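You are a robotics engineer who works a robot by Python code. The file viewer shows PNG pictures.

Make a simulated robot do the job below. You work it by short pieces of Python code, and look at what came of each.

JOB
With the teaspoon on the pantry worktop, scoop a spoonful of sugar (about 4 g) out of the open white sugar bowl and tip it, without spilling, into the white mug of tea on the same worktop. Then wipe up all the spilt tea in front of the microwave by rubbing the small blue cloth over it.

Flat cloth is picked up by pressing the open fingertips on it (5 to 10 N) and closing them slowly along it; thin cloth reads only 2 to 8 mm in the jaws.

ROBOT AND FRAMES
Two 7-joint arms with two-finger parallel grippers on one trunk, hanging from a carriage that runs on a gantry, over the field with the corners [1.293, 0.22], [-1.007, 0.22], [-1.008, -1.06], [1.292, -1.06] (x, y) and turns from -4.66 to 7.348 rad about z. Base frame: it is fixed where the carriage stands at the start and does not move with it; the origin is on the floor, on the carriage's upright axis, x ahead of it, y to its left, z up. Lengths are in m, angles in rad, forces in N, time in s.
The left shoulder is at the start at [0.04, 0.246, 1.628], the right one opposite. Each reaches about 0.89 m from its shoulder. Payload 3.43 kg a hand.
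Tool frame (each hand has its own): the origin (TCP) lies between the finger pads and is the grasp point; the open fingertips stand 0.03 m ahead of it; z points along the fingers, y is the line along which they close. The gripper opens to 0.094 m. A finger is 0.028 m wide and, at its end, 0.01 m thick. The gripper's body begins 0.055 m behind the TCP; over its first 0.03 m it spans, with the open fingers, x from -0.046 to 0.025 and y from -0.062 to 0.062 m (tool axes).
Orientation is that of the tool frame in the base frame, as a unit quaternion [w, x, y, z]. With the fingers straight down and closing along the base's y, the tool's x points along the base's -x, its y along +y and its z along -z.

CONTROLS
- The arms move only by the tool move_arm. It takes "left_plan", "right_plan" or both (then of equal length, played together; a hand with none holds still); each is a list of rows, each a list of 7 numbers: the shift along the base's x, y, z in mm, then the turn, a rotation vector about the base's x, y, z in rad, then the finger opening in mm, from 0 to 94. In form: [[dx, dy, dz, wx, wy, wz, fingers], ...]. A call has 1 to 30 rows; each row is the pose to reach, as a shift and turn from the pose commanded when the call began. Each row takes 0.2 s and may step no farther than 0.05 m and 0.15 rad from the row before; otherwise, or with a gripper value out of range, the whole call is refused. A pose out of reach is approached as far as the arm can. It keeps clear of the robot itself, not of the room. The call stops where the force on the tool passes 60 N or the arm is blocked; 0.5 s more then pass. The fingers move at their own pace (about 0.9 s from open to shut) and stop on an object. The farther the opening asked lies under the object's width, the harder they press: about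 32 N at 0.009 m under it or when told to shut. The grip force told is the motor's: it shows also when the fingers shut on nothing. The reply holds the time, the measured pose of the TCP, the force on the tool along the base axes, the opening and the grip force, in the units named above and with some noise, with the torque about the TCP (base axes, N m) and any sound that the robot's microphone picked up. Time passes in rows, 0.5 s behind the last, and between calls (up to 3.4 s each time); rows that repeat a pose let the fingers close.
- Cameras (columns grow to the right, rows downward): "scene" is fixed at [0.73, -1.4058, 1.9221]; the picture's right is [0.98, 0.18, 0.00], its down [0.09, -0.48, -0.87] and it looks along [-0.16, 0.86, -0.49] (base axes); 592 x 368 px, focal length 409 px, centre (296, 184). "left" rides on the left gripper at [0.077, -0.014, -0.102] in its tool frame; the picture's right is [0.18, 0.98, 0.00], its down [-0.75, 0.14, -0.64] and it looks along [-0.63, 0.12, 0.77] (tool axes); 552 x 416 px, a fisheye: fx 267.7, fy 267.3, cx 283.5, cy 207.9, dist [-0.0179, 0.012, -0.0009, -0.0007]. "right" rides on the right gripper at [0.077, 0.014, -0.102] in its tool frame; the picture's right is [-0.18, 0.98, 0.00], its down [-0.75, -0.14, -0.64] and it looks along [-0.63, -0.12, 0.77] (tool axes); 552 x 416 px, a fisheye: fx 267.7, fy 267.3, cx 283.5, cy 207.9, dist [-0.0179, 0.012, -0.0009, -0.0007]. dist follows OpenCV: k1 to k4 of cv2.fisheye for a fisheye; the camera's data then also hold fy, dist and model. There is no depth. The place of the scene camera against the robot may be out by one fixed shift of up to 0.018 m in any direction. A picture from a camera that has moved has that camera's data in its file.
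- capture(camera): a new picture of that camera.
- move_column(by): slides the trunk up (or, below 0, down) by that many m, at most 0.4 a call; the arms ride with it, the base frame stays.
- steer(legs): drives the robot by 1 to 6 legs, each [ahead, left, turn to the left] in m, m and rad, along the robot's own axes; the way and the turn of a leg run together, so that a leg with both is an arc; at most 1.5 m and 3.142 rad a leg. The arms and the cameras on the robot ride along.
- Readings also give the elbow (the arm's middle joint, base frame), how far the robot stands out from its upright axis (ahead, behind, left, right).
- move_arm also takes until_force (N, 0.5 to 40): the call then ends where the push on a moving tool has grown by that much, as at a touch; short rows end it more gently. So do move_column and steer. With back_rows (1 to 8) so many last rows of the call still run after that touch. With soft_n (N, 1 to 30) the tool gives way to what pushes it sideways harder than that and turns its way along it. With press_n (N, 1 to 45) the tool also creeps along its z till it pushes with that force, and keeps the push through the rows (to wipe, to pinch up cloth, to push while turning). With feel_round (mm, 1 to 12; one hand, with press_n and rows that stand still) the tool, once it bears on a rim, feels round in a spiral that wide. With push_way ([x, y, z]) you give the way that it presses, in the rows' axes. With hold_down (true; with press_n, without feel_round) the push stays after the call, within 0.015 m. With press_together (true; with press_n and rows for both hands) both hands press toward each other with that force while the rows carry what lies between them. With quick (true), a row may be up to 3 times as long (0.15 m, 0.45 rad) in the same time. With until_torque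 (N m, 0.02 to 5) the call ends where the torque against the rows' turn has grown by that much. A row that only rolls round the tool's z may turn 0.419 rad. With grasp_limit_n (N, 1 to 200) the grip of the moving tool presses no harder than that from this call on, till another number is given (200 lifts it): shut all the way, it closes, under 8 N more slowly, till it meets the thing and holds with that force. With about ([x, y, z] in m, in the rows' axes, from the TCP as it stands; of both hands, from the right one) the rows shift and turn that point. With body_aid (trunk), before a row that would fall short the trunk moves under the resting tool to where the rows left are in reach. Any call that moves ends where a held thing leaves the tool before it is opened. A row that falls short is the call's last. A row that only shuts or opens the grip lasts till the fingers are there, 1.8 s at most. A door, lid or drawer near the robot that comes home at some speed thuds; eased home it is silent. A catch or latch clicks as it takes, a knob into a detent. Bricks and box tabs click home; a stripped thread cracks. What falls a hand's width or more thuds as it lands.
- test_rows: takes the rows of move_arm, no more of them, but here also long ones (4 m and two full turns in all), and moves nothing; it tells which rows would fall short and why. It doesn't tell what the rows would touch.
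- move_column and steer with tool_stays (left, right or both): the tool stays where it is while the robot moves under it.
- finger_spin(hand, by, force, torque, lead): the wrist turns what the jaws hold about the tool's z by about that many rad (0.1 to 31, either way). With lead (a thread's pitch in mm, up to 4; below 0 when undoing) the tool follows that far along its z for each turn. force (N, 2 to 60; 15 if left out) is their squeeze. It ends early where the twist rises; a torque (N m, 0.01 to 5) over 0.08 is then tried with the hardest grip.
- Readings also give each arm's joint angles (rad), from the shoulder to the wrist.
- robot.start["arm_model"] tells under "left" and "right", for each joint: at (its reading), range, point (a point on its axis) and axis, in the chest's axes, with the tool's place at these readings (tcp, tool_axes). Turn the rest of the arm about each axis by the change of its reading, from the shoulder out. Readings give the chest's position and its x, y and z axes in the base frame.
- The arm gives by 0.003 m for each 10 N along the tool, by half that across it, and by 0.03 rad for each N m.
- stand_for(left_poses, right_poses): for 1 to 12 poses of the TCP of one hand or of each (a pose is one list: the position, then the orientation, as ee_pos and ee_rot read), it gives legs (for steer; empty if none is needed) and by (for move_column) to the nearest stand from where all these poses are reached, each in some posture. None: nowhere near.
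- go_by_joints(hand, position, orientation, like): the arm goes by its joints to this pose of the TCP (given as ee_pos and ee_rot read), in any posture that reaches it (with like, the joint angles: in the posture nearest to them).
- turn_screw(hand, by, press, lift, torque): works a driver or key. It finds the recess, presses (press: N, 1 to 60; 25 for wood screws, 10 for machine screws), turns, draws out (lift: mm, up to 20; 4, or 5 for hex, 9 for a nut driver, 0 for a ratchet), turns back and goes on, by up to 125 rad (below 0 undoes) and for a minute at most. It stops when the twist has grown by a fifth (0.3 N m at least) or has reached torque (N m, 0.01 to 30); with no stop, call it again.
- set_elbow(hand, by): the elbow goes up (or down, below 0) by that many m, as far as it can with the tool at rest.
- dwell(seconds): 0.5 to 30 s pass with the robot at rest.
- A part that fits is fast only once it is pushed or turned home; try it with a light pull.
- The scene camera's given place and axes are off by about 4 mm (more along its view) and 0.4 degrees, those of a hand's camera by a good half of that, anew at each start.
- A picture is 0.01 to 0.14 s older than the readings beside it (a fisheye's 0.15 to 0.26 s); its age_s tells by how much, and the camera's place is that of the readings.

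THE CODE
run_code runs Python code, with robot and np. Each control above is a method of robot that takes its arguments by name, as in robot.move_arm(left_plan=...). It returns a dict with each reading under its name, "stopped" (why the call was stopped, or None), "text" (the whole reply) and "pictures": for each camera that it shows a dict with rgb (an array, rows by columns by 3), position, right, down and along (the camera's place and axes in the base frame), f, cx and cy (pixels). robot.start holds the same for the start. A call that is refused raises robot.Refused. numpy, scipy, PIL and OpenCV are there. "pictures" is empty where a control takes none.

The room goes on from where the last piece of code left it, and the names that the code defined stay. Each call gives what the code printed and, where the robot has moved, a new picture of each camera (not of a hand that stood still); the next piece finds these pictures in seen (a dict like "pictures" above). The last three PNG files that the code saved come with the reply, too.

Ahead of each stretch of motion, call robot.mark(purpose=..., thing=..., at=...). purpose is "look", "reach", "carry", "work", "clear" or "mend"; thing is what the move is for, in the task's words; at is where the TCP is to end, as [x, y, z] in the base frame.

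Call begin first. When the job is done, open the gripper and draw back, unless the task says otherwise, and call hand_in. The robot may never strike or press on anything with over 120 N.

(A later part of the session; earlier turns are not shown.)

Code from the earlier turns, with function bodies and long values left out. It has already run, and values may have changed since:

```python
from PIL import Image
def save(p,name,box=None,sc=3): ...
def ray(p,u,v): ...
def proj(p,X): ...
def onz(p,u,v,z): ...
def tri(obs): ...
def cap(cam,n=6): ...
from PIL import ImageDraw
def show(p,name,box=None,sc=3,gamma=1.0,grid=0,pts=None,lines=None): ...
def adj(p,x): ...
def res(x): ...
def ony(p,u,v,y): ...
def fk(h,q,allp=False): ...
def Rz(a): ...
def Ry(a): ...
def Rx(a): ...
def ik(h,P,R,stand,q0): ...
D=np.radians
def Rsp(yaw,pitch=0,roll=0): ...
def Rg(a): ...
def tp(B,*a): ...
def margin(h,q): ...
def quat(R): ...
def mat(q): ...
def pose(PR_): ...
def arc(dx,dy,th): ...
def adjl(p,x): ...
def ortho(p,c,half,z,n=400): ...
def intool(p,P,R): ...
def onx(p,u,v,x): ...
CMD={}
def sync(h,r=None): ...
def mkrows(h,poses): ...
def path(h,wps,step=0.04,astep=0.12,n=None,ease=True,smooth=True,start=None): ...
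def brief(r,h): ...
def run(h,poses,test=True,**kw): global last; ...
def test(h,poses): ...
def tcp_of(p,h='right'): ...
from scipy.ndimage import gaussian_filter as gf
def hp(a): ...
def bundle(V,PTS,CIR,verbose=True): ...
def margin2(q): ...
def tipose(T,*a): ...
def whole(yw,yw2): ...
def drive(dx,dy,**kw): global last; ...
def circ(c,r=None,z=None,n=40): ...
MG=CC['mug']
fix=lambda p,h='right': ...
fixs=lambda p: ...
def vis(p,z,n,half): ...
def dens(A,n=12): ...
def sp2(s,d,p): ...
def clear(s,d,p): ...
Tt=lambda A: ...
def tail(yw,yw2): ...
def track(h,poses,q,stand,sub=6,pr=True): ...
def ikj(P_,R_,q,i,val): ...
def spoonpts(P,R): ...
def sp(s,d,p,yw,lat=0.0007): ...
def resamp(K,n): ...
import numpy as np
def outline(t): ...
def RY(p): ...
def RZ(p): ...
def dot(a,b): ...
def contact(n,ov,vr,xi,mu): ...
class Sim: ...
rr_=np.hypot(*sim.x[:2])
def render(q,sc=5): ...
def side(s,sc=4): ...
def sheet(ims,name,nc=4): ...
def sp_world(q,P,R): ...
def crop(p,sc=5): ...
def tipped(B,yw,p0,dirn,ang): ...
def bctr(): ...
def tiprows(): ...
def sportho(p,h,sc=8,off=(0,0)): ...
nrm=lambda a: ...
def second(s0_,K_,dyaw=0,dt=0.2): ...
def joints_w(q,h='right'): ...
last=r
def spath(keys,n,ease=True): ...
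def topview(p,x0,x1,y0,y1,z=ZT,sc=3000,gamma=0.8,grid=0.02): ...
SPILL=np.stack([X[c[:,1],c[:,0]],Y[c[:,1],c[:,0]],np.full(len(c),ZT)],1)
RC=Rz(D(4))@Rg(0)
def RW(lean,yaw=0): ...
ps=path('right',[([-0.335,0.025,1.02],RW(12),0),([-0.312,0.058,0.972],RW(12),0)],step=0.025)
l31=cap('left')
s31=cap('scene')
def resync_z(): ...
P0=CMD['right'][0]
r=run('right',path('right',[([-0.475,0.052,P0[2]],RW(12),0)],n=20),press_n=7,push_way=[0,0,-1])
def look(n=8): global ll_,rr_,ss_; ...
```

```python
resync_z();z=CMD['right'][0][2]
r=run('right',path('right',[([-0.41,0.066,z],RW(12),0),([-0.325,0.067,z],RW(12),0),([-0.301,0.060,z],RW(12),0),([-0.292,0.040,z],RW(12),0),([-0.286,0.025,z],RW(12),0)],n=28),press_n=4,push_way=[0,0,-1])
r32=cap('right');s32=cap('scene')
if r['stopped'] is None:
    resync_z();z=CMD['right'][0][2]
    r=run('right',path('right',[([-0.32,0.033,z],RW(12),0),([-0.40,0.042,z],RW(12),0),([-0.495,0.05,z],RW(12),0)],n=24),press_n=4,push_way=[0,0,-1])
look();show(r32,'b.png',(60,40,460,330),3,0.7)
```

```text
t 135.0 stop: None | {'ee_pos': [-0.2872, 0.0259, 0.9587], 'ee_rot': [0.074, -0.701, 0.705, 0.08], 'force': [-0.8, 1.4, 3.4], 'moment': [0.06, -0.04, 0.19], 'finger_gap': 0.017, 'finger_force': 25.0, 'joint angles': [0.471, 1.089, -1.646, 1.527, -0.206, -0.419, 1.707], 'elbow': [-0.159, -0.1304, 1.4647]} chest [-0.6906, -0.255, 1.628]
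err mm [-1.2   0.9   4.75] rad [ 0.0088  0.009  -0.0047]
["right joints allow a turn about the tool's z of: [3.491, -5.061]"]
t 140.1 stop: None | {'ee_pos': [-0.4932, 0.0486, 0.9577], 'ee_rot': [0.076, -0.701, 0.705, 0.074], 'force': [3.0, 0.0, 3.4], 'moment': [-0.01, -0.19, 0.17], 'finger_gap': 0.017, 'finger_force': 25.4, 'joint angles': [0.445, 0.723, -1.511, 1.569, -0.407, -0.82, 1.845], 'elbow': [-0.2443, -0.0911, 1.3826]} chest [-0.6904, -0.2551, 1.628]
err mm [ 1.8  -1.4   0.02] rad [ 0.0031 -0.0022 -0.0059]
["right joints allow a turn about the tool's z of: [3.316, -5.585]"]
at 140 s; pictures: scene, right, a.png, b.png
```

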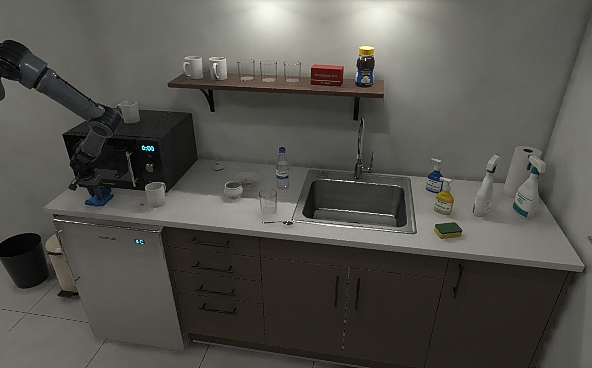

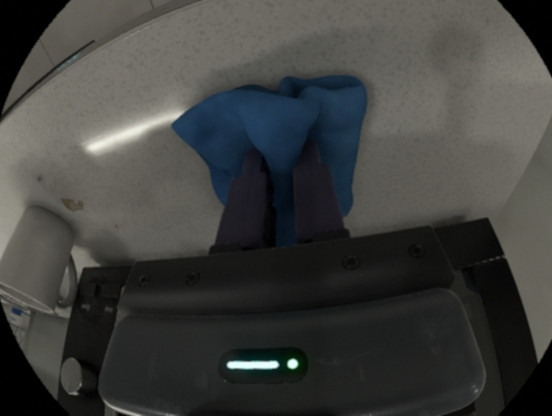

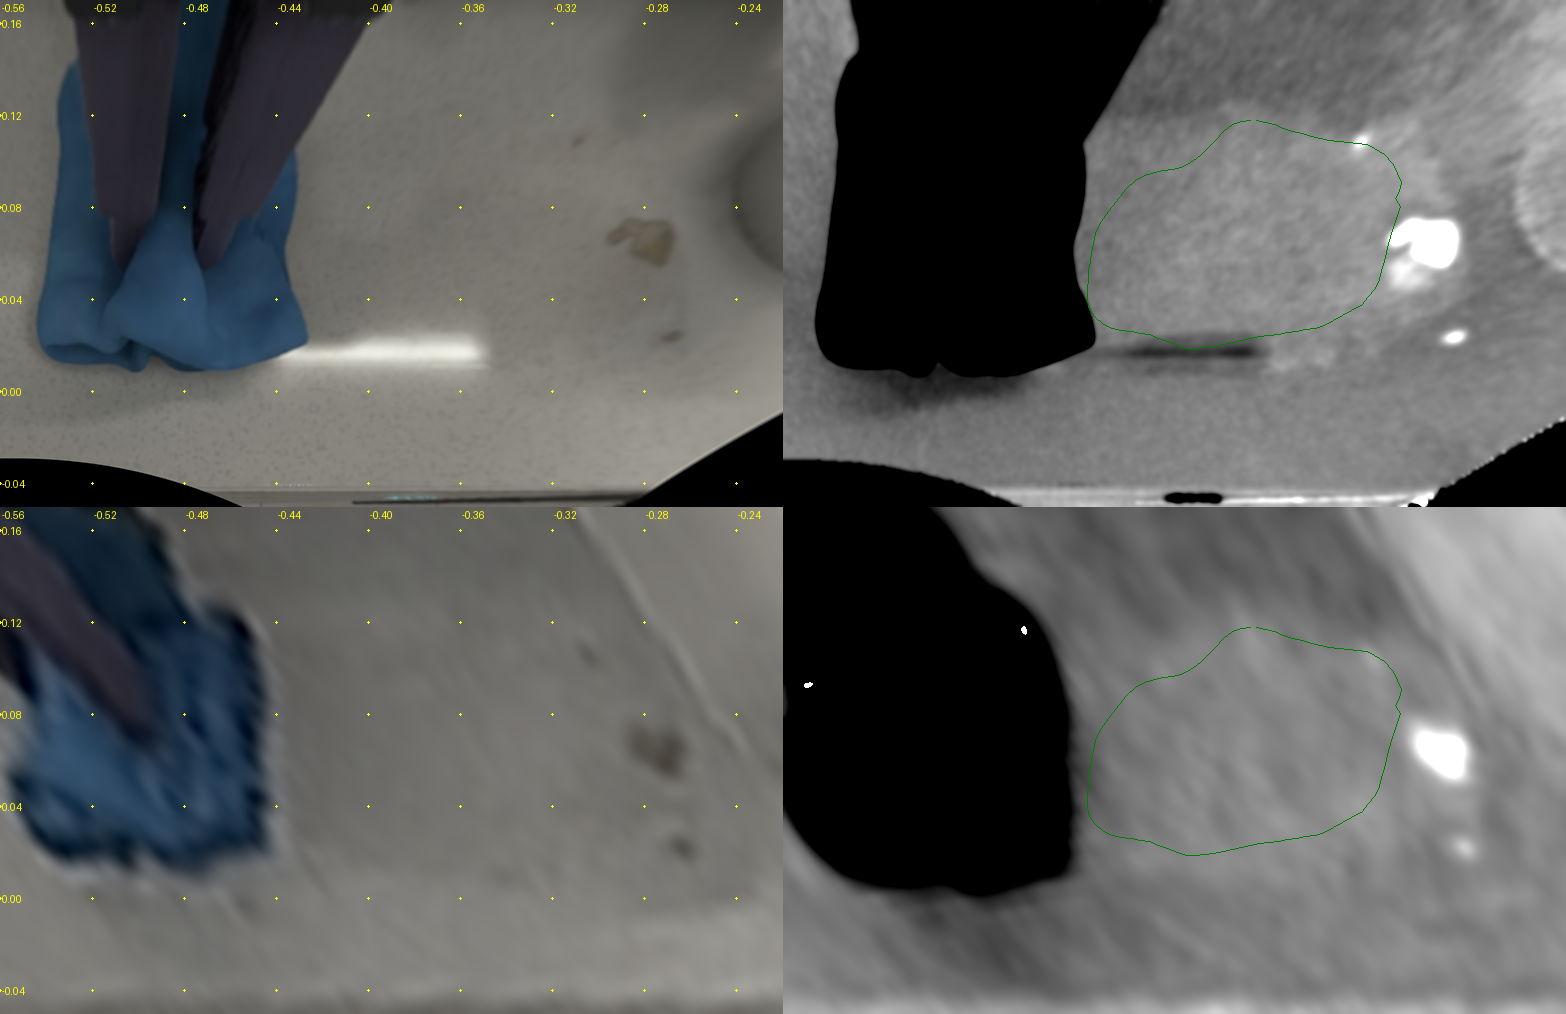

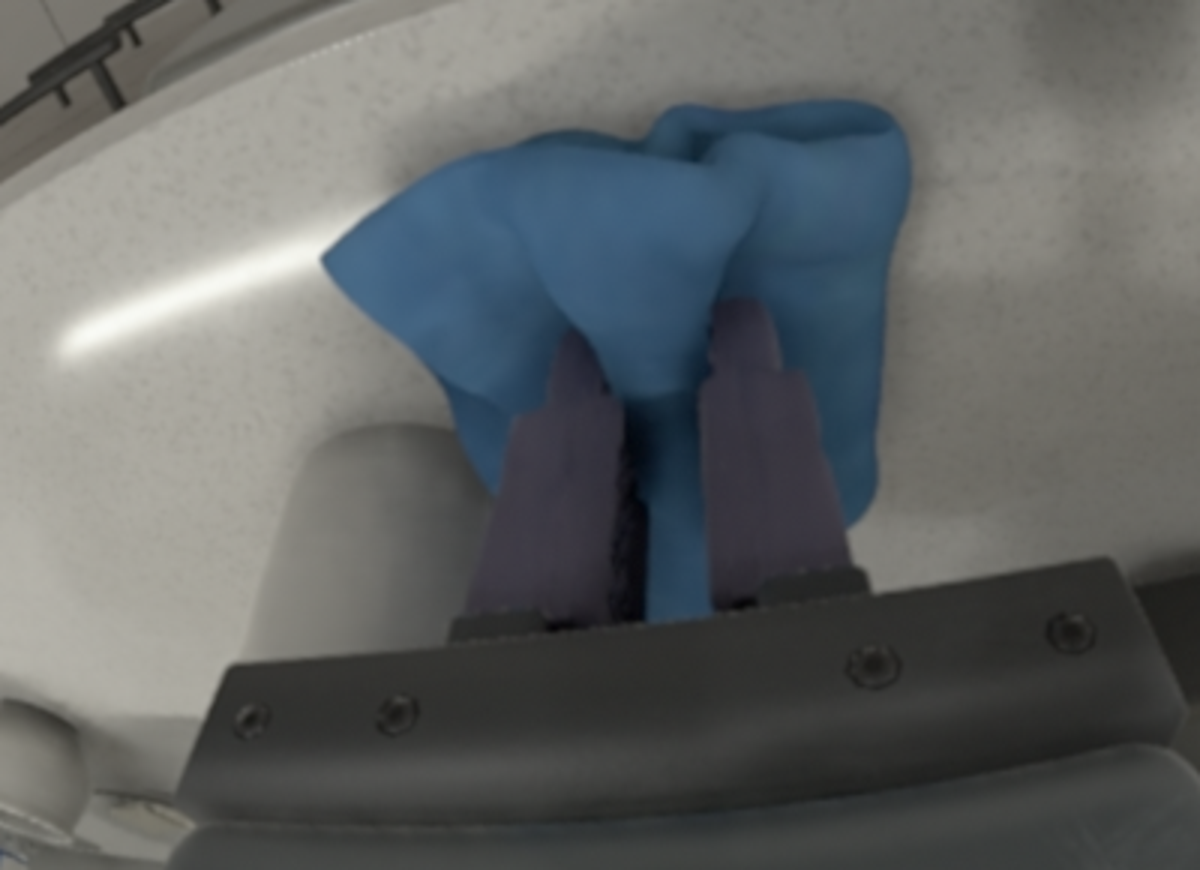

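```python
def RW2(lean,yaw): return Rx(D(lean))@Rz(D(-90+yaw))@Rg(0)
def wpose(x,y,lean,yaw,z):
    R_=RW2(lean,yaw);return ([x,y-0.03*R_[1,2],z],R_,0)
resync_z();z=CMD['right'][0][2]
stand=(*last['chest position'],np.arctan2(last['chest axes'][0][1],last['chest axes'][0][0]));q0=np.array(last['right_joint angles'])
pa=path('right',[wpose(-0.39,0.022,5,-50,z-0.001),wpose(-0.32,0.002,1,-80,z-0.002),wpose(-0.295,0.002,0,-85,z-0.002)],n=20)
def pbk(z): return path('right',[wpose(-0.295,0.022,0,-85,z),wpose(-0.298,0.05,2,-85,z),wpose(-0.305,0.072,10,-85,z+0.002),wpose(-0.34,0.072,10,-75,z+0.002),wpose(-0.44,0.06,8,-45,z+0.002)],n=30,start=[np.array([-0.295,0.002,z]),RW2(0,-85),0])
Q=np.array(track('right',[x[:2] for x in pa[1::2]+pbk(z)[1::2]],q0,stand,sub=2,pr=False));print(Q[::3].round(2));print([joints_w(q)[1] for q in Q[8:20:2]])
t=test('right',pa[1::2]+pbk(z)[1::2])
if 'every row' in t['text']:
    r=run('right',pa,press_n=4,push_way=[0,0,-1])
    look()
```

```text
[[ 0.42  0.73 -1.48  1.57 -0.43 -0.82  1.91]
 [ 0.29  0.84 -1.28  1.58 -0.51 -0.75  2.31]
 [ 0.17  0.92 -1.12  1.56 -0.59 -0.64  2.73]
 [ 0.1   0.99 -0.98  1.48 -0.67 -0.51  3.06]
 [ 0.17  0.94 -0.97  1.41 -0.66 -0.51  3.01]
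 [ 0.16  0.94 -1.02  1.47 -0.5  -0.55  2.89]
 [ 0.2   0.89 -1.09  1.51 -0.51 -0.63  2.74]
 [ 0.25  0.83 -1.16  1.53 -0.53 -0.7   2.61]
 [ 0.29  0.79 -1.22  1.54 -0.55 -0.75  2.5 ]]
[array([-0.278, -0.002,  1.211]), array([-0.257,  0.014,  1.215]), array([-0.262,  0.036,  1.215]), array([-0.27 ,  0.019,  1.212]), array([-0.297,  0.021,  1.21 ]), array([-0.321,  0.024,  1.208])]
every row is in reach
t 144.6 stop: None | {'ee_pos': [-0.296, 0.0011, 0.9587], 'ee_rot': [-0.001, -0.044, 0.999, 0.001], 'force': [-2.2, 1.0, 3.0], 'moment': [0.03, 0.04, 0.27], 'finger_gap': 0.0165, 'finger_force': 24.9, 'joint angles': [0.038, 0.977, -0.894, 1.485, -0.688, -0.524, 3.025], 'elbow': [-0.1796, -0.1832, 1.4199]} chest [-0.6909, -0.2562, 1.6293]
err mm [-1.   -0.9   4.02] rad [0.0019 0.0021 0.0008]
["right joints allow a turn about the tool's z of: [2.269, -6.283]"]
at 147 s; pictures: scene, right, a.png
```

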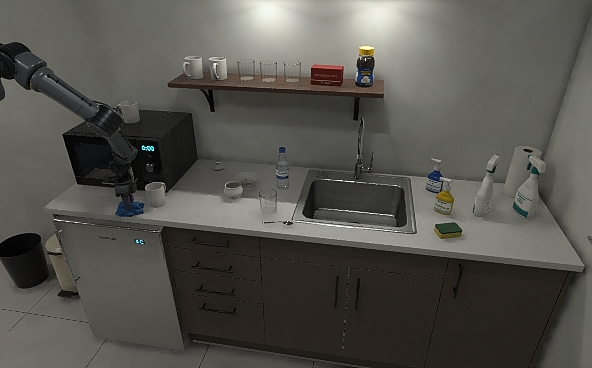

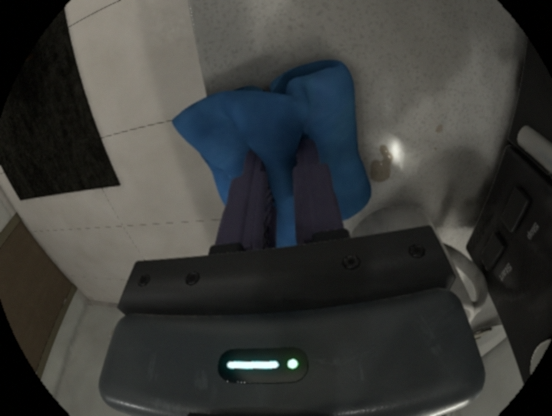

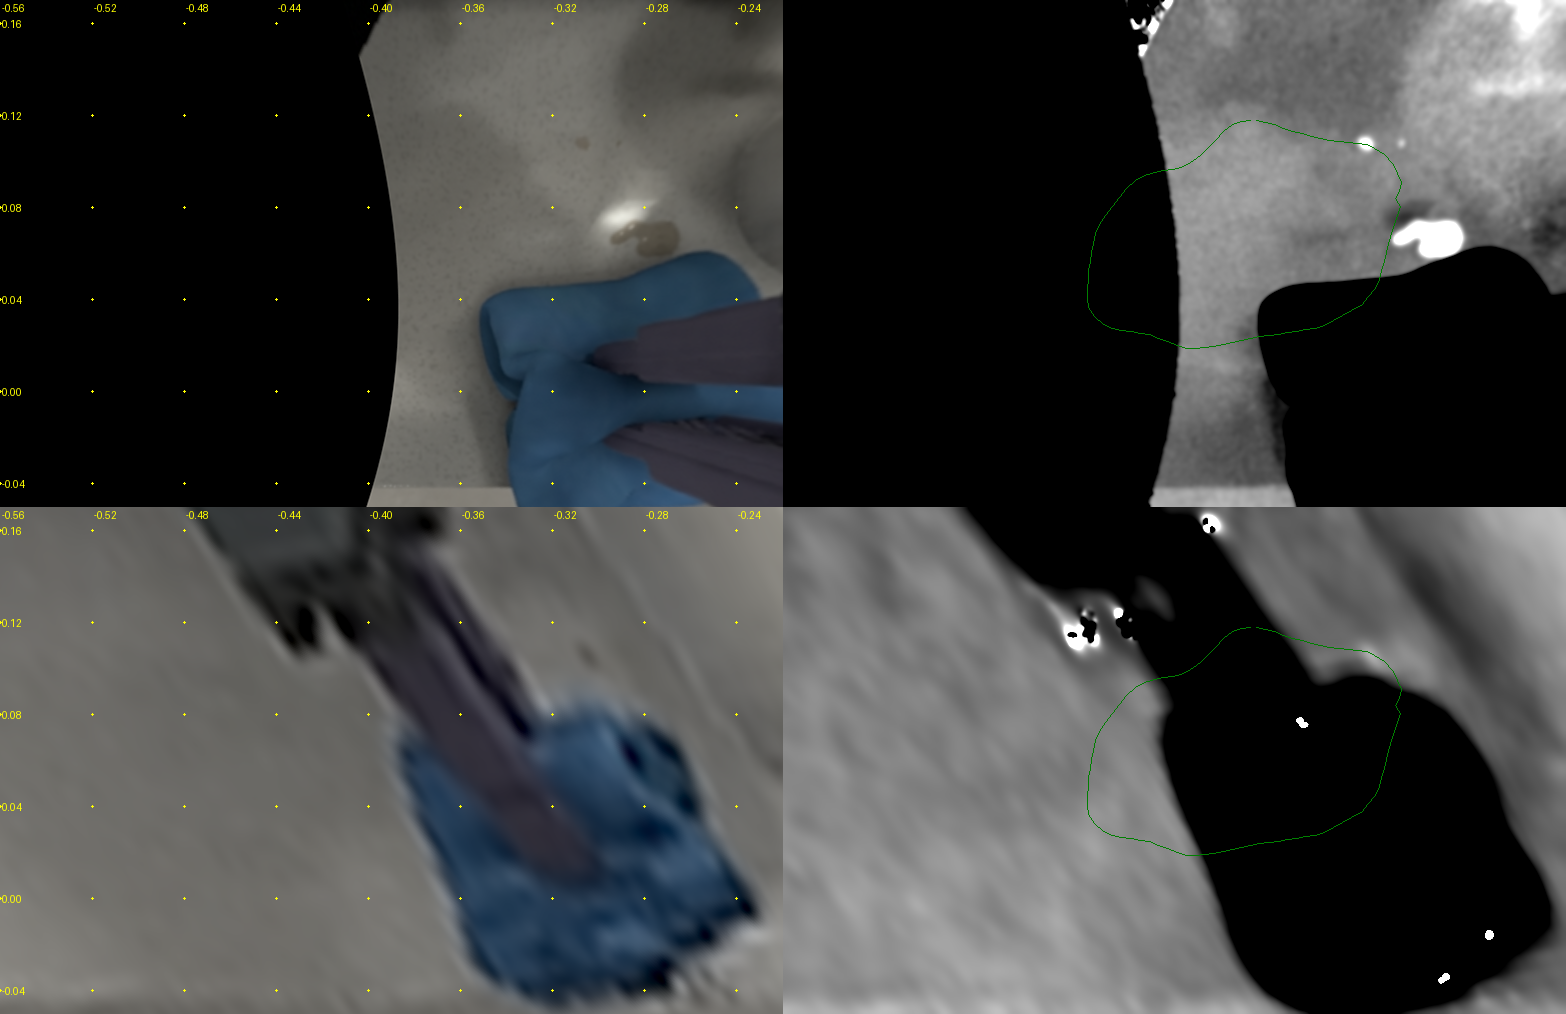

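```python
resync_z();z=CMD['right'][0][2]
pb=path('right',[wpose(-0.296,0.022,1,-82,z),wpose(-0.299,0.05,4,-79,z),wpose(-0.303,0.074,14,-77,z+0.003),wpose(-0.335,0.066,13,-72,z+0.003)],n=20)
pc=path('right',[wpose(-0.46,0.058,10,-20,z+0.002)],n=10,start=pb[-1])
body=np.array([(x,y,zz) for x in(-0.026,0.025) for y in(-0.048,0.048) for zz in(-0.055,-0.1)]+[(-0.046,y,-0.07) for y in(-0.025,0.025)])
print(max((P_+body@R_.T)[:,1].max() for P_,R_,_ in pb+pc))
r=run('right',pb+pc,press_n=4,push_way=[0,0,-1])
look()
```

```text
0.10570993285714403
t 153.3 stop: None | {'ee_pos': [-0.4596, 0.0522, 0.9571], 'ee_rot': [0.052, -0.567, 0.819, 0.07], 'force': [1.7, 0.5, 3.3], 'moment': [0.04, -0.03, -0.24], 'finger_gap': 0.0159, 'finger_force': 22.5, 'joint angles': [0.26, 0.757, -1.216, 1.555, -0.469, -0.803, 2.023], 'elbow': [-0.2365, -0.1348, 1.3728]} chest [-0.6907, -0.2562, 1.6293]
err mm [ 0.4    -0.5906 -2.7   ] rad [ 0.     -0.0039 -0.011 ]
["right joints allow a turn about the tool's z of: [2.967, -5.934]"]
at 153 s; pictures: scene, right, a.png
```

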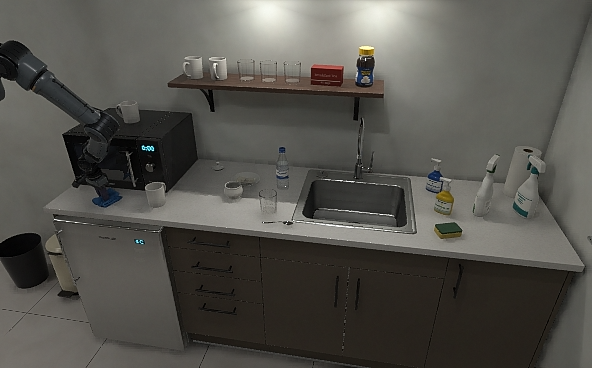

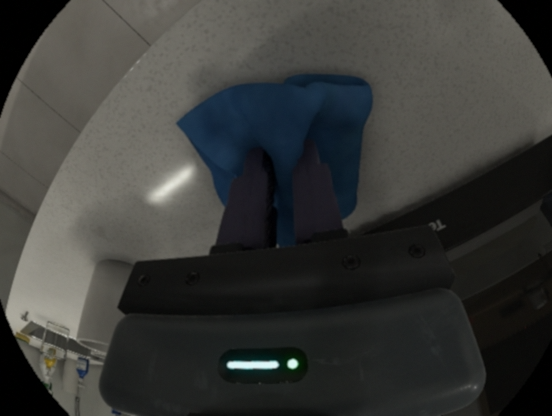

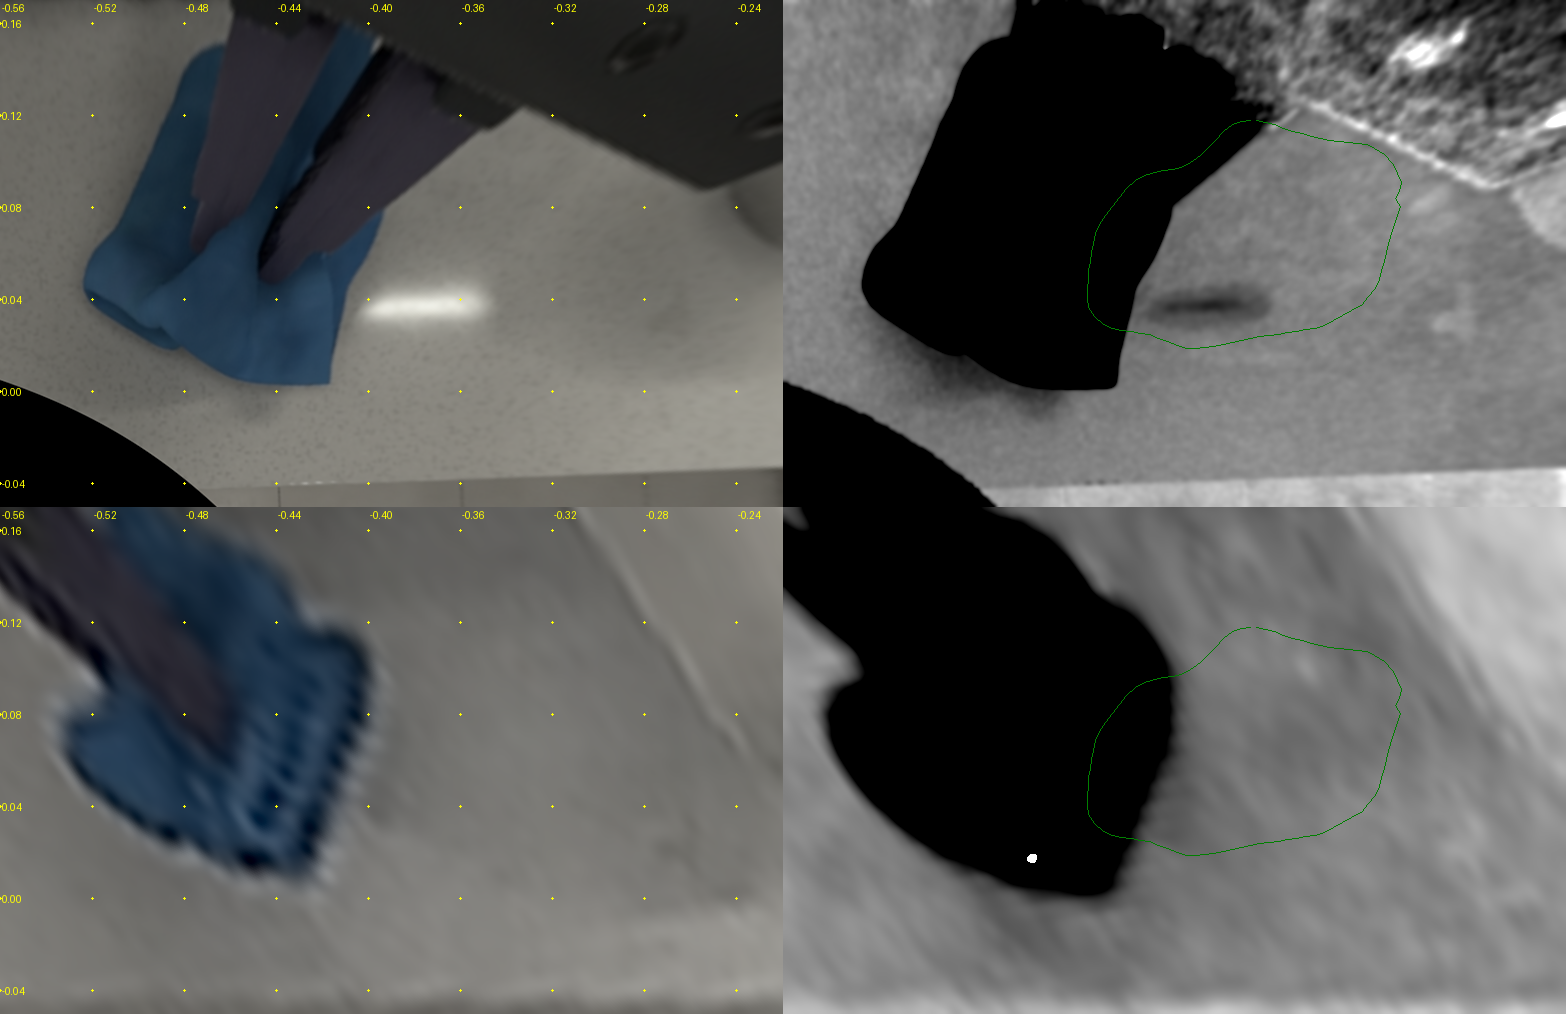

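```python
resync_z();P0=CMD['right'][0]
robot.mark(purpose='carry',thing='small blue cloth back to its place',at=[1.344,0.075,0.955])
r=run('right',path('right',[(P0+[0,-0.008,0.04],CMD['right'][1],0),([-0.46,0.005,1.09],RW2(8,5),0)],step=0.025))
look(16)
show(rr_,'b.png',(40,20,400,280),4,0.7)
show(ll_,'c.png',(0,60,120,170),9,0.7,lines=[SPILL])
```

```text
t 155.5 stop: None | {'ee_pos': [-0.4599, 0.0023, 1.0879], 'ee_rot': [-0.054, 0.735, -0.674, -0.047], 'force': [1.1, -0.4, -0.2], 'moment': [0.01, 0.04, -0.22], 'finger_gap': 0.016, 'finger_force': 22.8, 'joint angles': [0.302, 0.976, -1.162, 2.068, -0.948, -0.955, 2.086], 'elbow': [-0.1829, -0.1339, 1.4302]} chest [-0.6909, -0.2563, 1.6293]
err mm [ 0.1 -2.7 -2.1] rad [ 0.0037 -0.0036 -0.001 ]
["right joints allow a turn about the tool's z of: [4.014, -5.585]"]
at 156 s; pictures: scene, right, a.png, b.png, c.png
```

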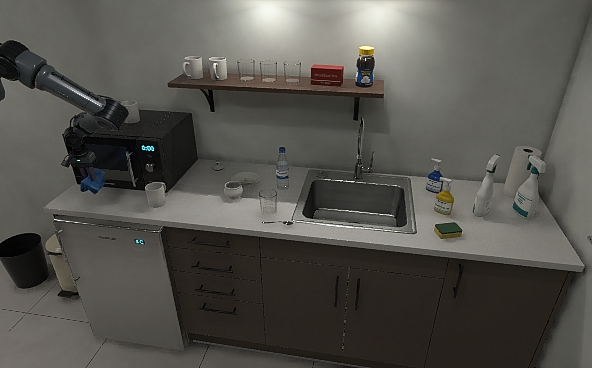

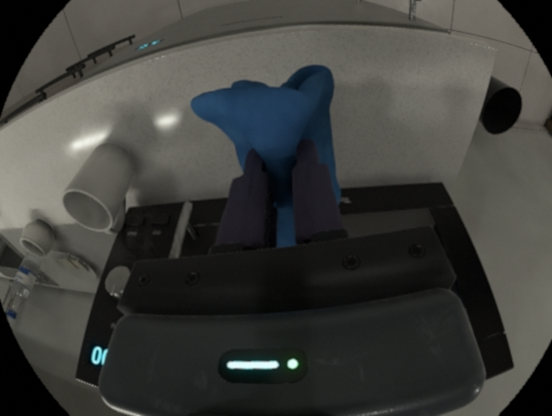

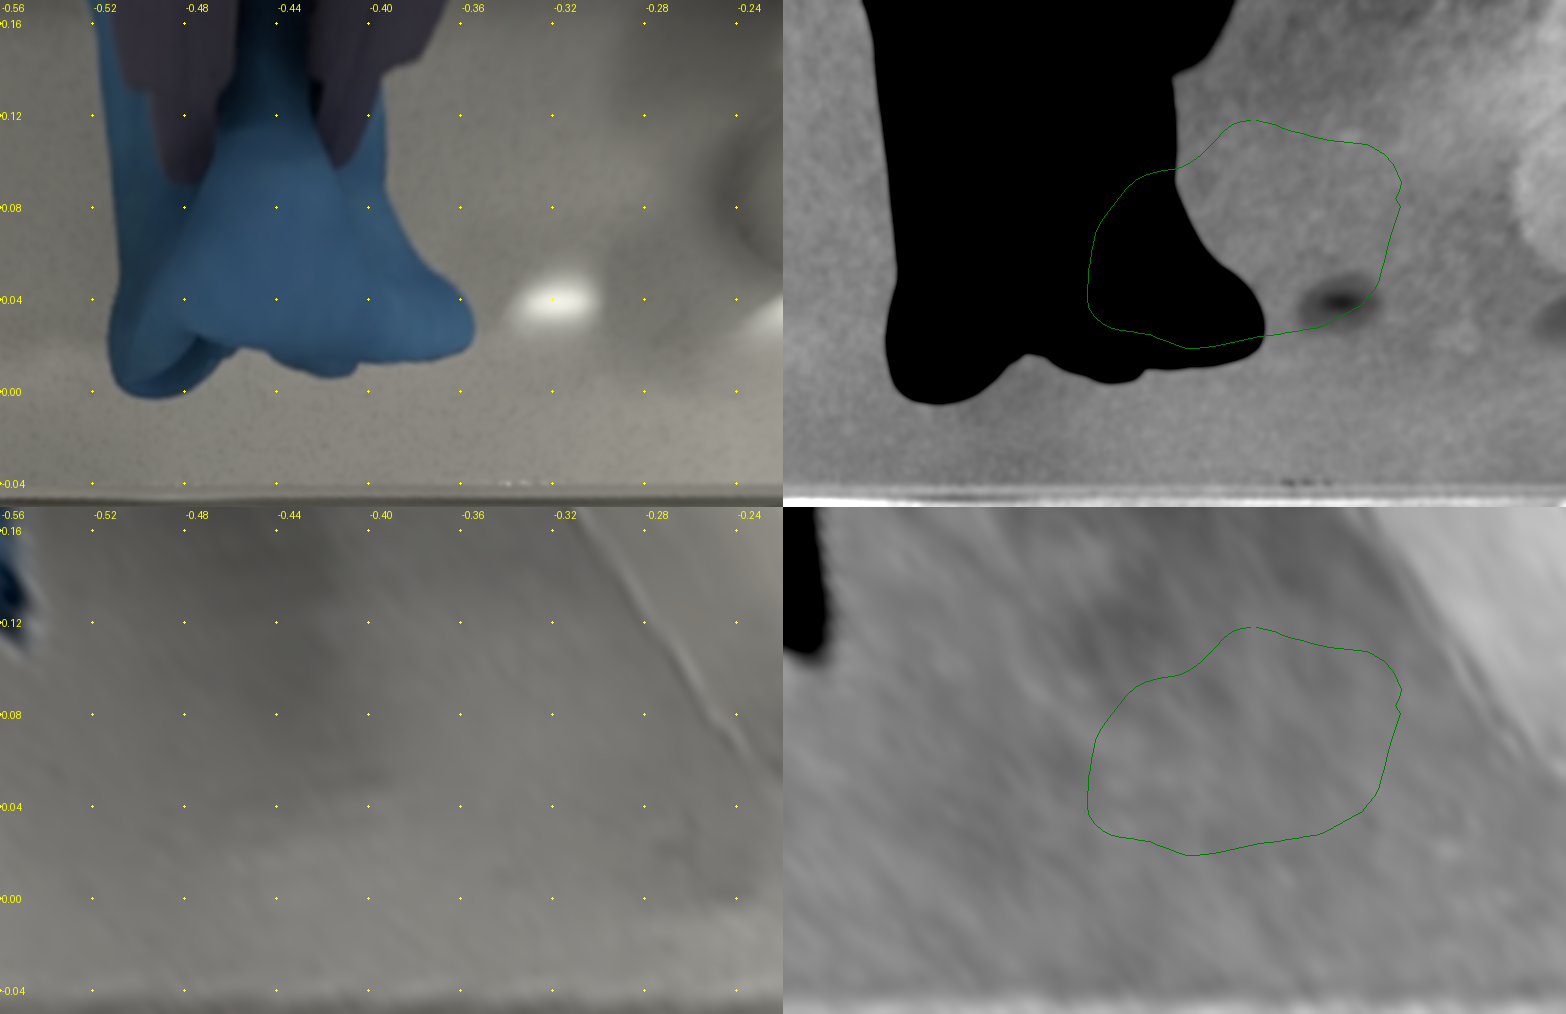

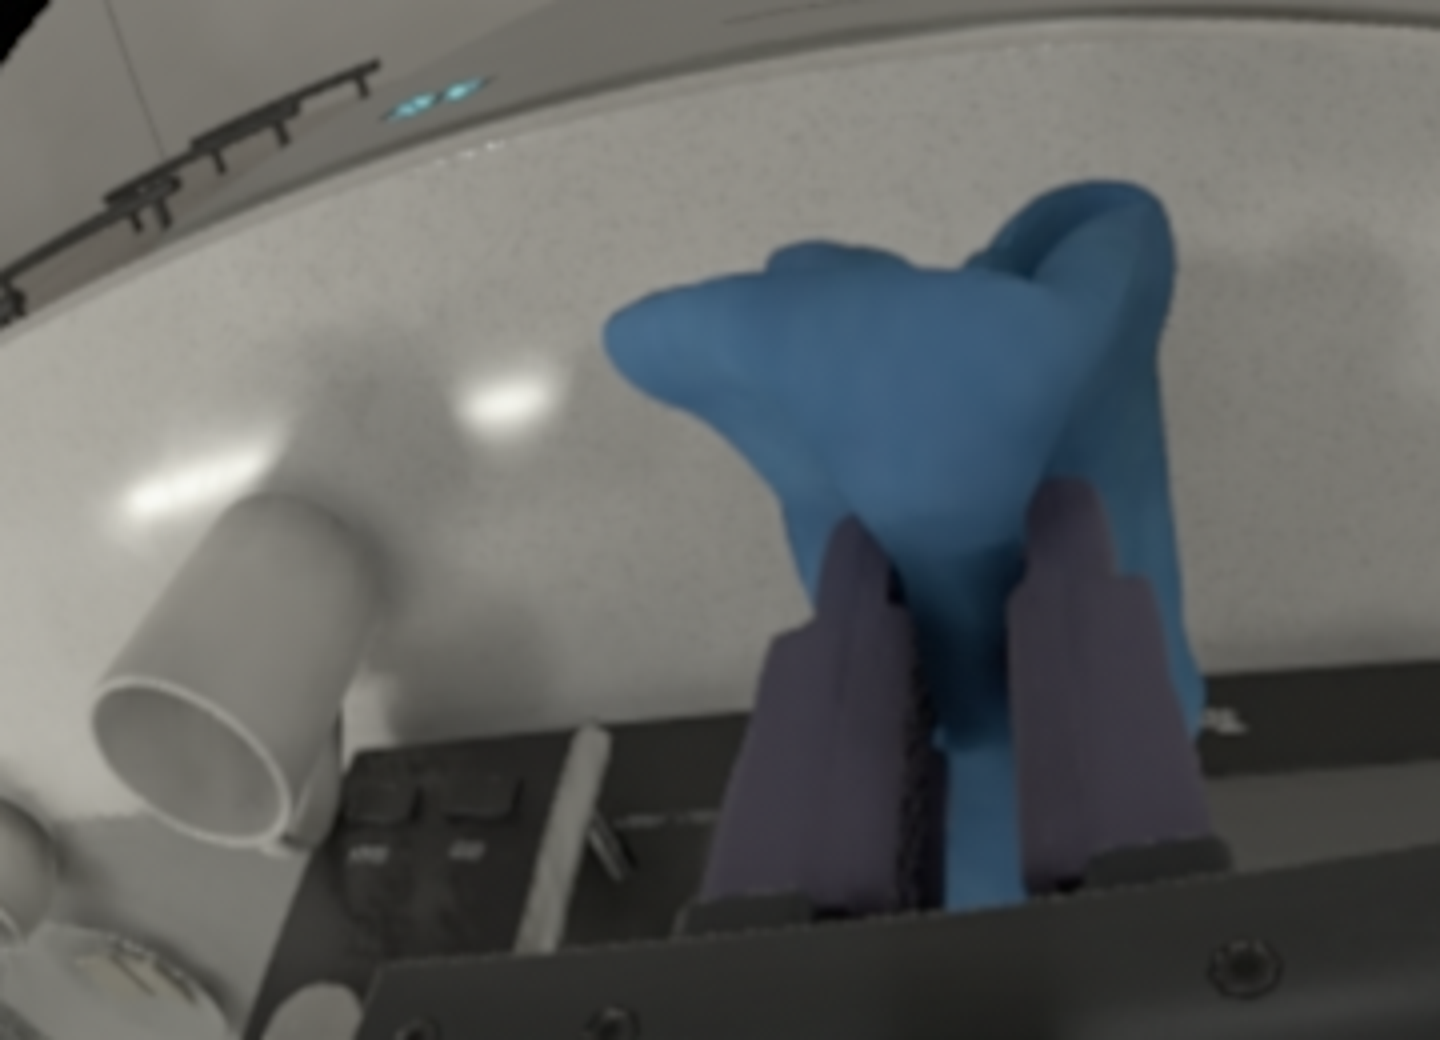

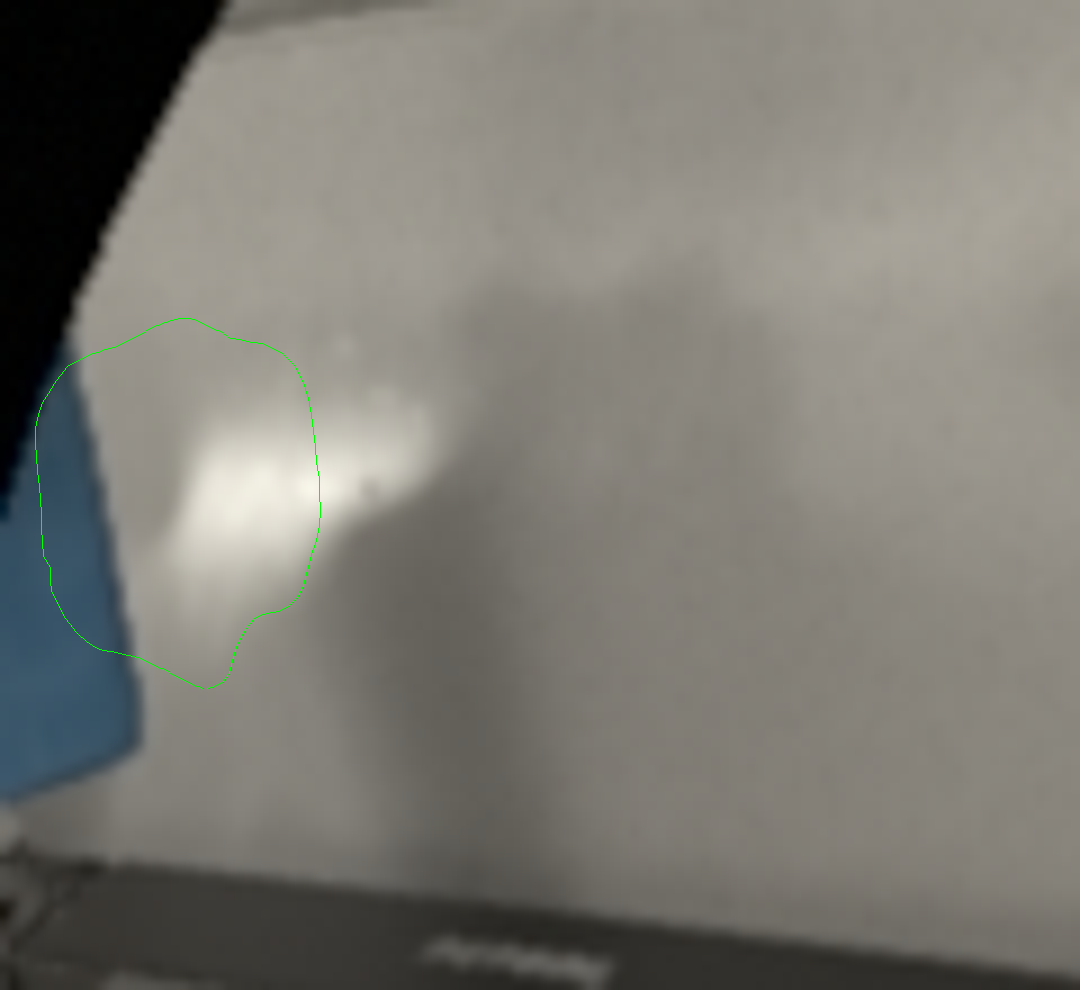

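```python
ps=path('right',[([-0.33,0.0,1.115],RC,0)],step=0.035,astep=0.13)
t=test('right',ps+[[np.array([1.344-1.54,0.075-0.07,0.955]),RC,0]])
if 'every row' in t['text']:
    r=run('right',ps)
    if r['stopped'] is None:
        r=drive(0.54,0.0)
        l40=fix(cap('left',16),'left');r40=fix(cap('right',10))
        im,a,X,Y=topview(l40,-0.58,-0.2,-0.06,0.18,sc=2100,grid=0.04)
        c=gf((a[...,0]-a[...,2])/(a.sum(2)+1),2);B=Image.fromarray(np.clip(128+(c-np.median(c[c>0]))*6000,0,255).astype(np.uint8))
        o=Image.new('RGB',(2*im.width,im.height));o.paste(im,(0,0));o.paste(B,(im.width,0));o.save('a.png')
        show(r40,'b.png',(40,0,420,270),3.8,0.7)
```

```text
every row is in reach
t 159.1 stop: None | {'ee_pos': [-0.3297, 0.0003, 1.1137], 'ee_rot': [0.0, 0.999, 0.034, 0.001], 'force': [0.1, 0.2, 0.1], 'moment': [0.01, 0.03, -0.24], 'finger_gap': 0.0155, 'finger_force': 21.3, 'joint angles': [0.443, 1.302, -1.229, 2.047, -0.958, -0.553, 0.459], 'elbow': [-0.1291, -0.1468, 1.5269]} chest [-0.6909, -0.2564, 1.6293]
err mm [ 0.3  0.3 -1.3] rad [ 0.0001 -0.002  -0.0018]
["right joints allow a turn about the tool's z of: [2.618, -3.491]"]
time_s: 162.5
left_ee_pos: [-0.3848, -0.0368, 1.1983]
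left_ee_rot: [0.0, -0.706, 0.709, 0.001]
left_force: [0.2, -0.3, 0.0]
left_moment: [-0.04, -0.01, 0.01]
left_finger_gap: 0.0939
left_finger_force: 0.1
left_joint angles: [-0.623, 0.126, -0.126, 2.429, 0.124, -1.798, 0.054]
left_elbow: [-0.4383, -0.394, 1.3384]
right_ee_pos: [0.2111, -0.011, 1.114]
right_ee_rot: [0.001, 1.0, 0.027, 0.001]
right_force: [0.4, -0.1, -0.9]
right_moment: [0.01, -0.01, -0.19]
right_finger_gap: 0.0155
right_finger_force: 21.7
right_joint angles: [0.442, 1.3, -1.229, 2.049, -0.958, -0.553, 0.459]
right_elbow: [0.4109, -0.1611, 1.5266]
trunk travel left (down, up): [-0.782, -0.001]
robot x, y, heading: [-0.1558, -0.2596, 1.57]
stands out: [0.332, 0.202, 0.343, 0.639]
chest position: [-0.1535, -0.2618, 1.6289]
chest axes: [[0.0029, 1.0, -0.0001], [-1.0, 0.0029, 0.0002], [0.0002, 0.0001, 1.0]]
at 163 s; pictures: scene, right, left, a.png, b.png
```

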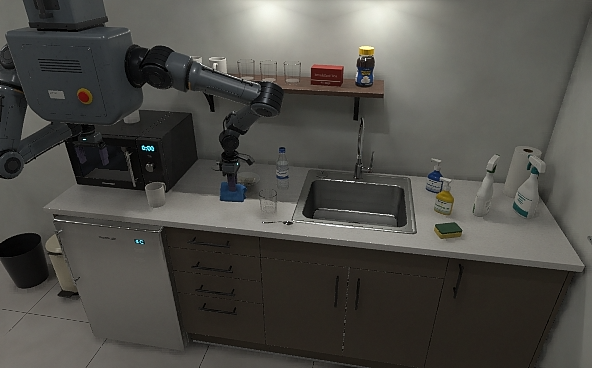

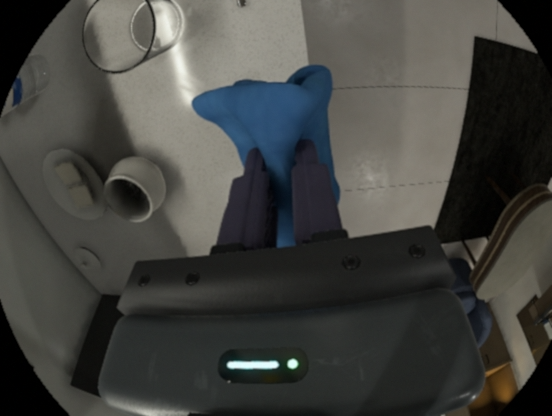

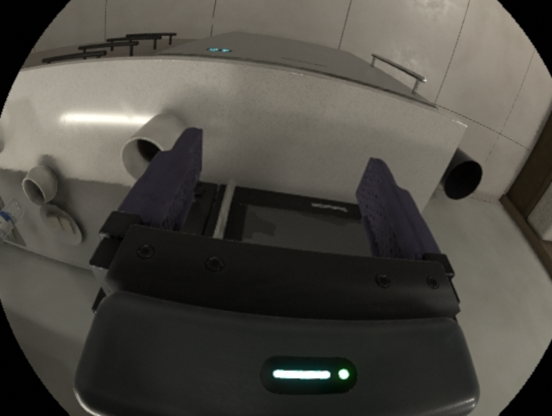

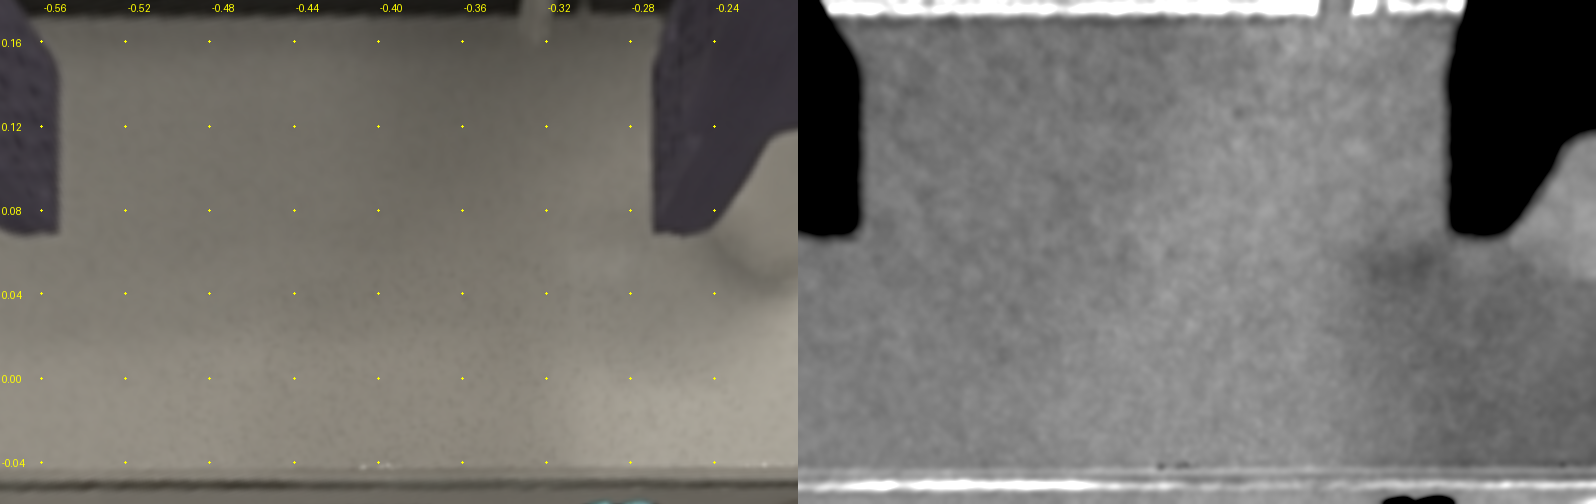

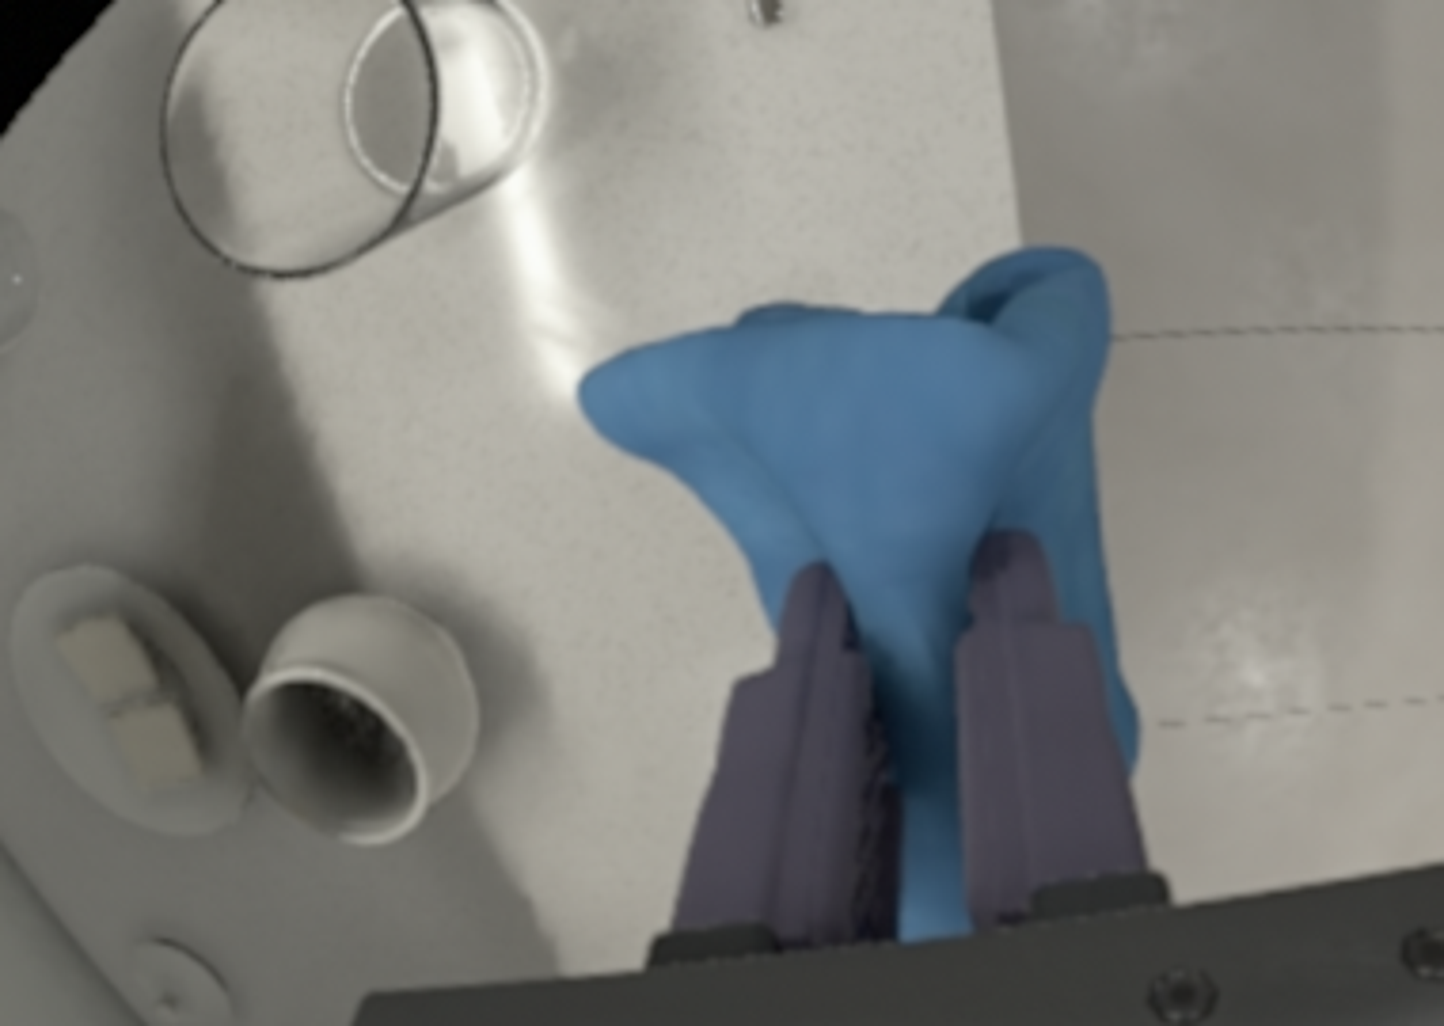

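```python
r=drive(1.0,0.07)
if r['stopped'] is None:
    sync('right');CMD['right'][2]=0
    ps=path('right',[([1.338,0.074,1.02],RC,0),([1.344,0.075,0.9555],RC,0)],step=0.025)
    t=test('right',ps)
    if 'every row' in t['text']:
        r=run('right',ps)
        show(cap('scene'),'a.png',(470,190,560,270),11,0.7)
```

```text
time_s: 168.2
left_ee_pos: [0.6196, 0.0225, 1.1974]
left_ee_rot: [0.0, -0.694, 0.72, 0.0]
left_force: [0.0, -0.3, 0.0]
left_moment: [0.0, 0.02, 0.0]
left_finger_gap: 0.0939
left_finger_force: 0.0
left_joint angles: [-0.623, 0.126, -0.126, 2.429, 0.124, -1.798, 0.054]
left_elbow: [0.552, -0.3283, 1.339]
right_ee_pos: [1.2149, 0.0317, 1.1148]
right_ee_rot: [0.0, 1.0, 0.011, 0.001]
right_force: [-0.2, 0.2, -0.5]
right_moment: [0.01, 0.01, -0.15]
right_finger_gap: 0.0156
right_finger_force: 21.6
right_joint angles: [0.442, 1.3, -1.229, 2.049, -0.958, -0.553, 0.459]
right_elbow: [1.4072, -0.127, 1.5263]
trunk travel left (down, up): [-0.782, -0.001]
robot x, y, heading: [0.8416, -0.2092, 1.537]
stands out: [0.332, 0.202, 0.343, 0.639]
chest position: [0.8422, -0.2086, 1.6291]
chest axes: [[0.0349, 0.9994, 0.0], [-0.9994, 0.0349, 0.0002], [0.0002, 0.0, 1.0]]
every row is in reach
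t 171.6 stop: None | {'ee_pos': [1.3455, 0.076, 0.9583], 'ee_rot': [-0.003, 0.999, 0.034, 0.0], 'force': [0.5, 1.5, 10.8], 'moment': [-0.06, -0.04, -0.21], 'finger_gap': 0.0154, 'finger_force': 20.7, 'joint angles': [0.393, 1.033, -1.265, 1.21, -0.661, -0.216, -0.131], 'elbow': [1.3688, -0.1007, 1.4491]} chest [0.8433, -0.208, 1.6293]
err mm [1.5 1.  2.8] rad [ 0.006   0.0002 -0.0018]
["right joints allow a turn about the tool's z of: [6.283, -3.491]"]
at 172 s; pictures: scene, right, left, a.png
```

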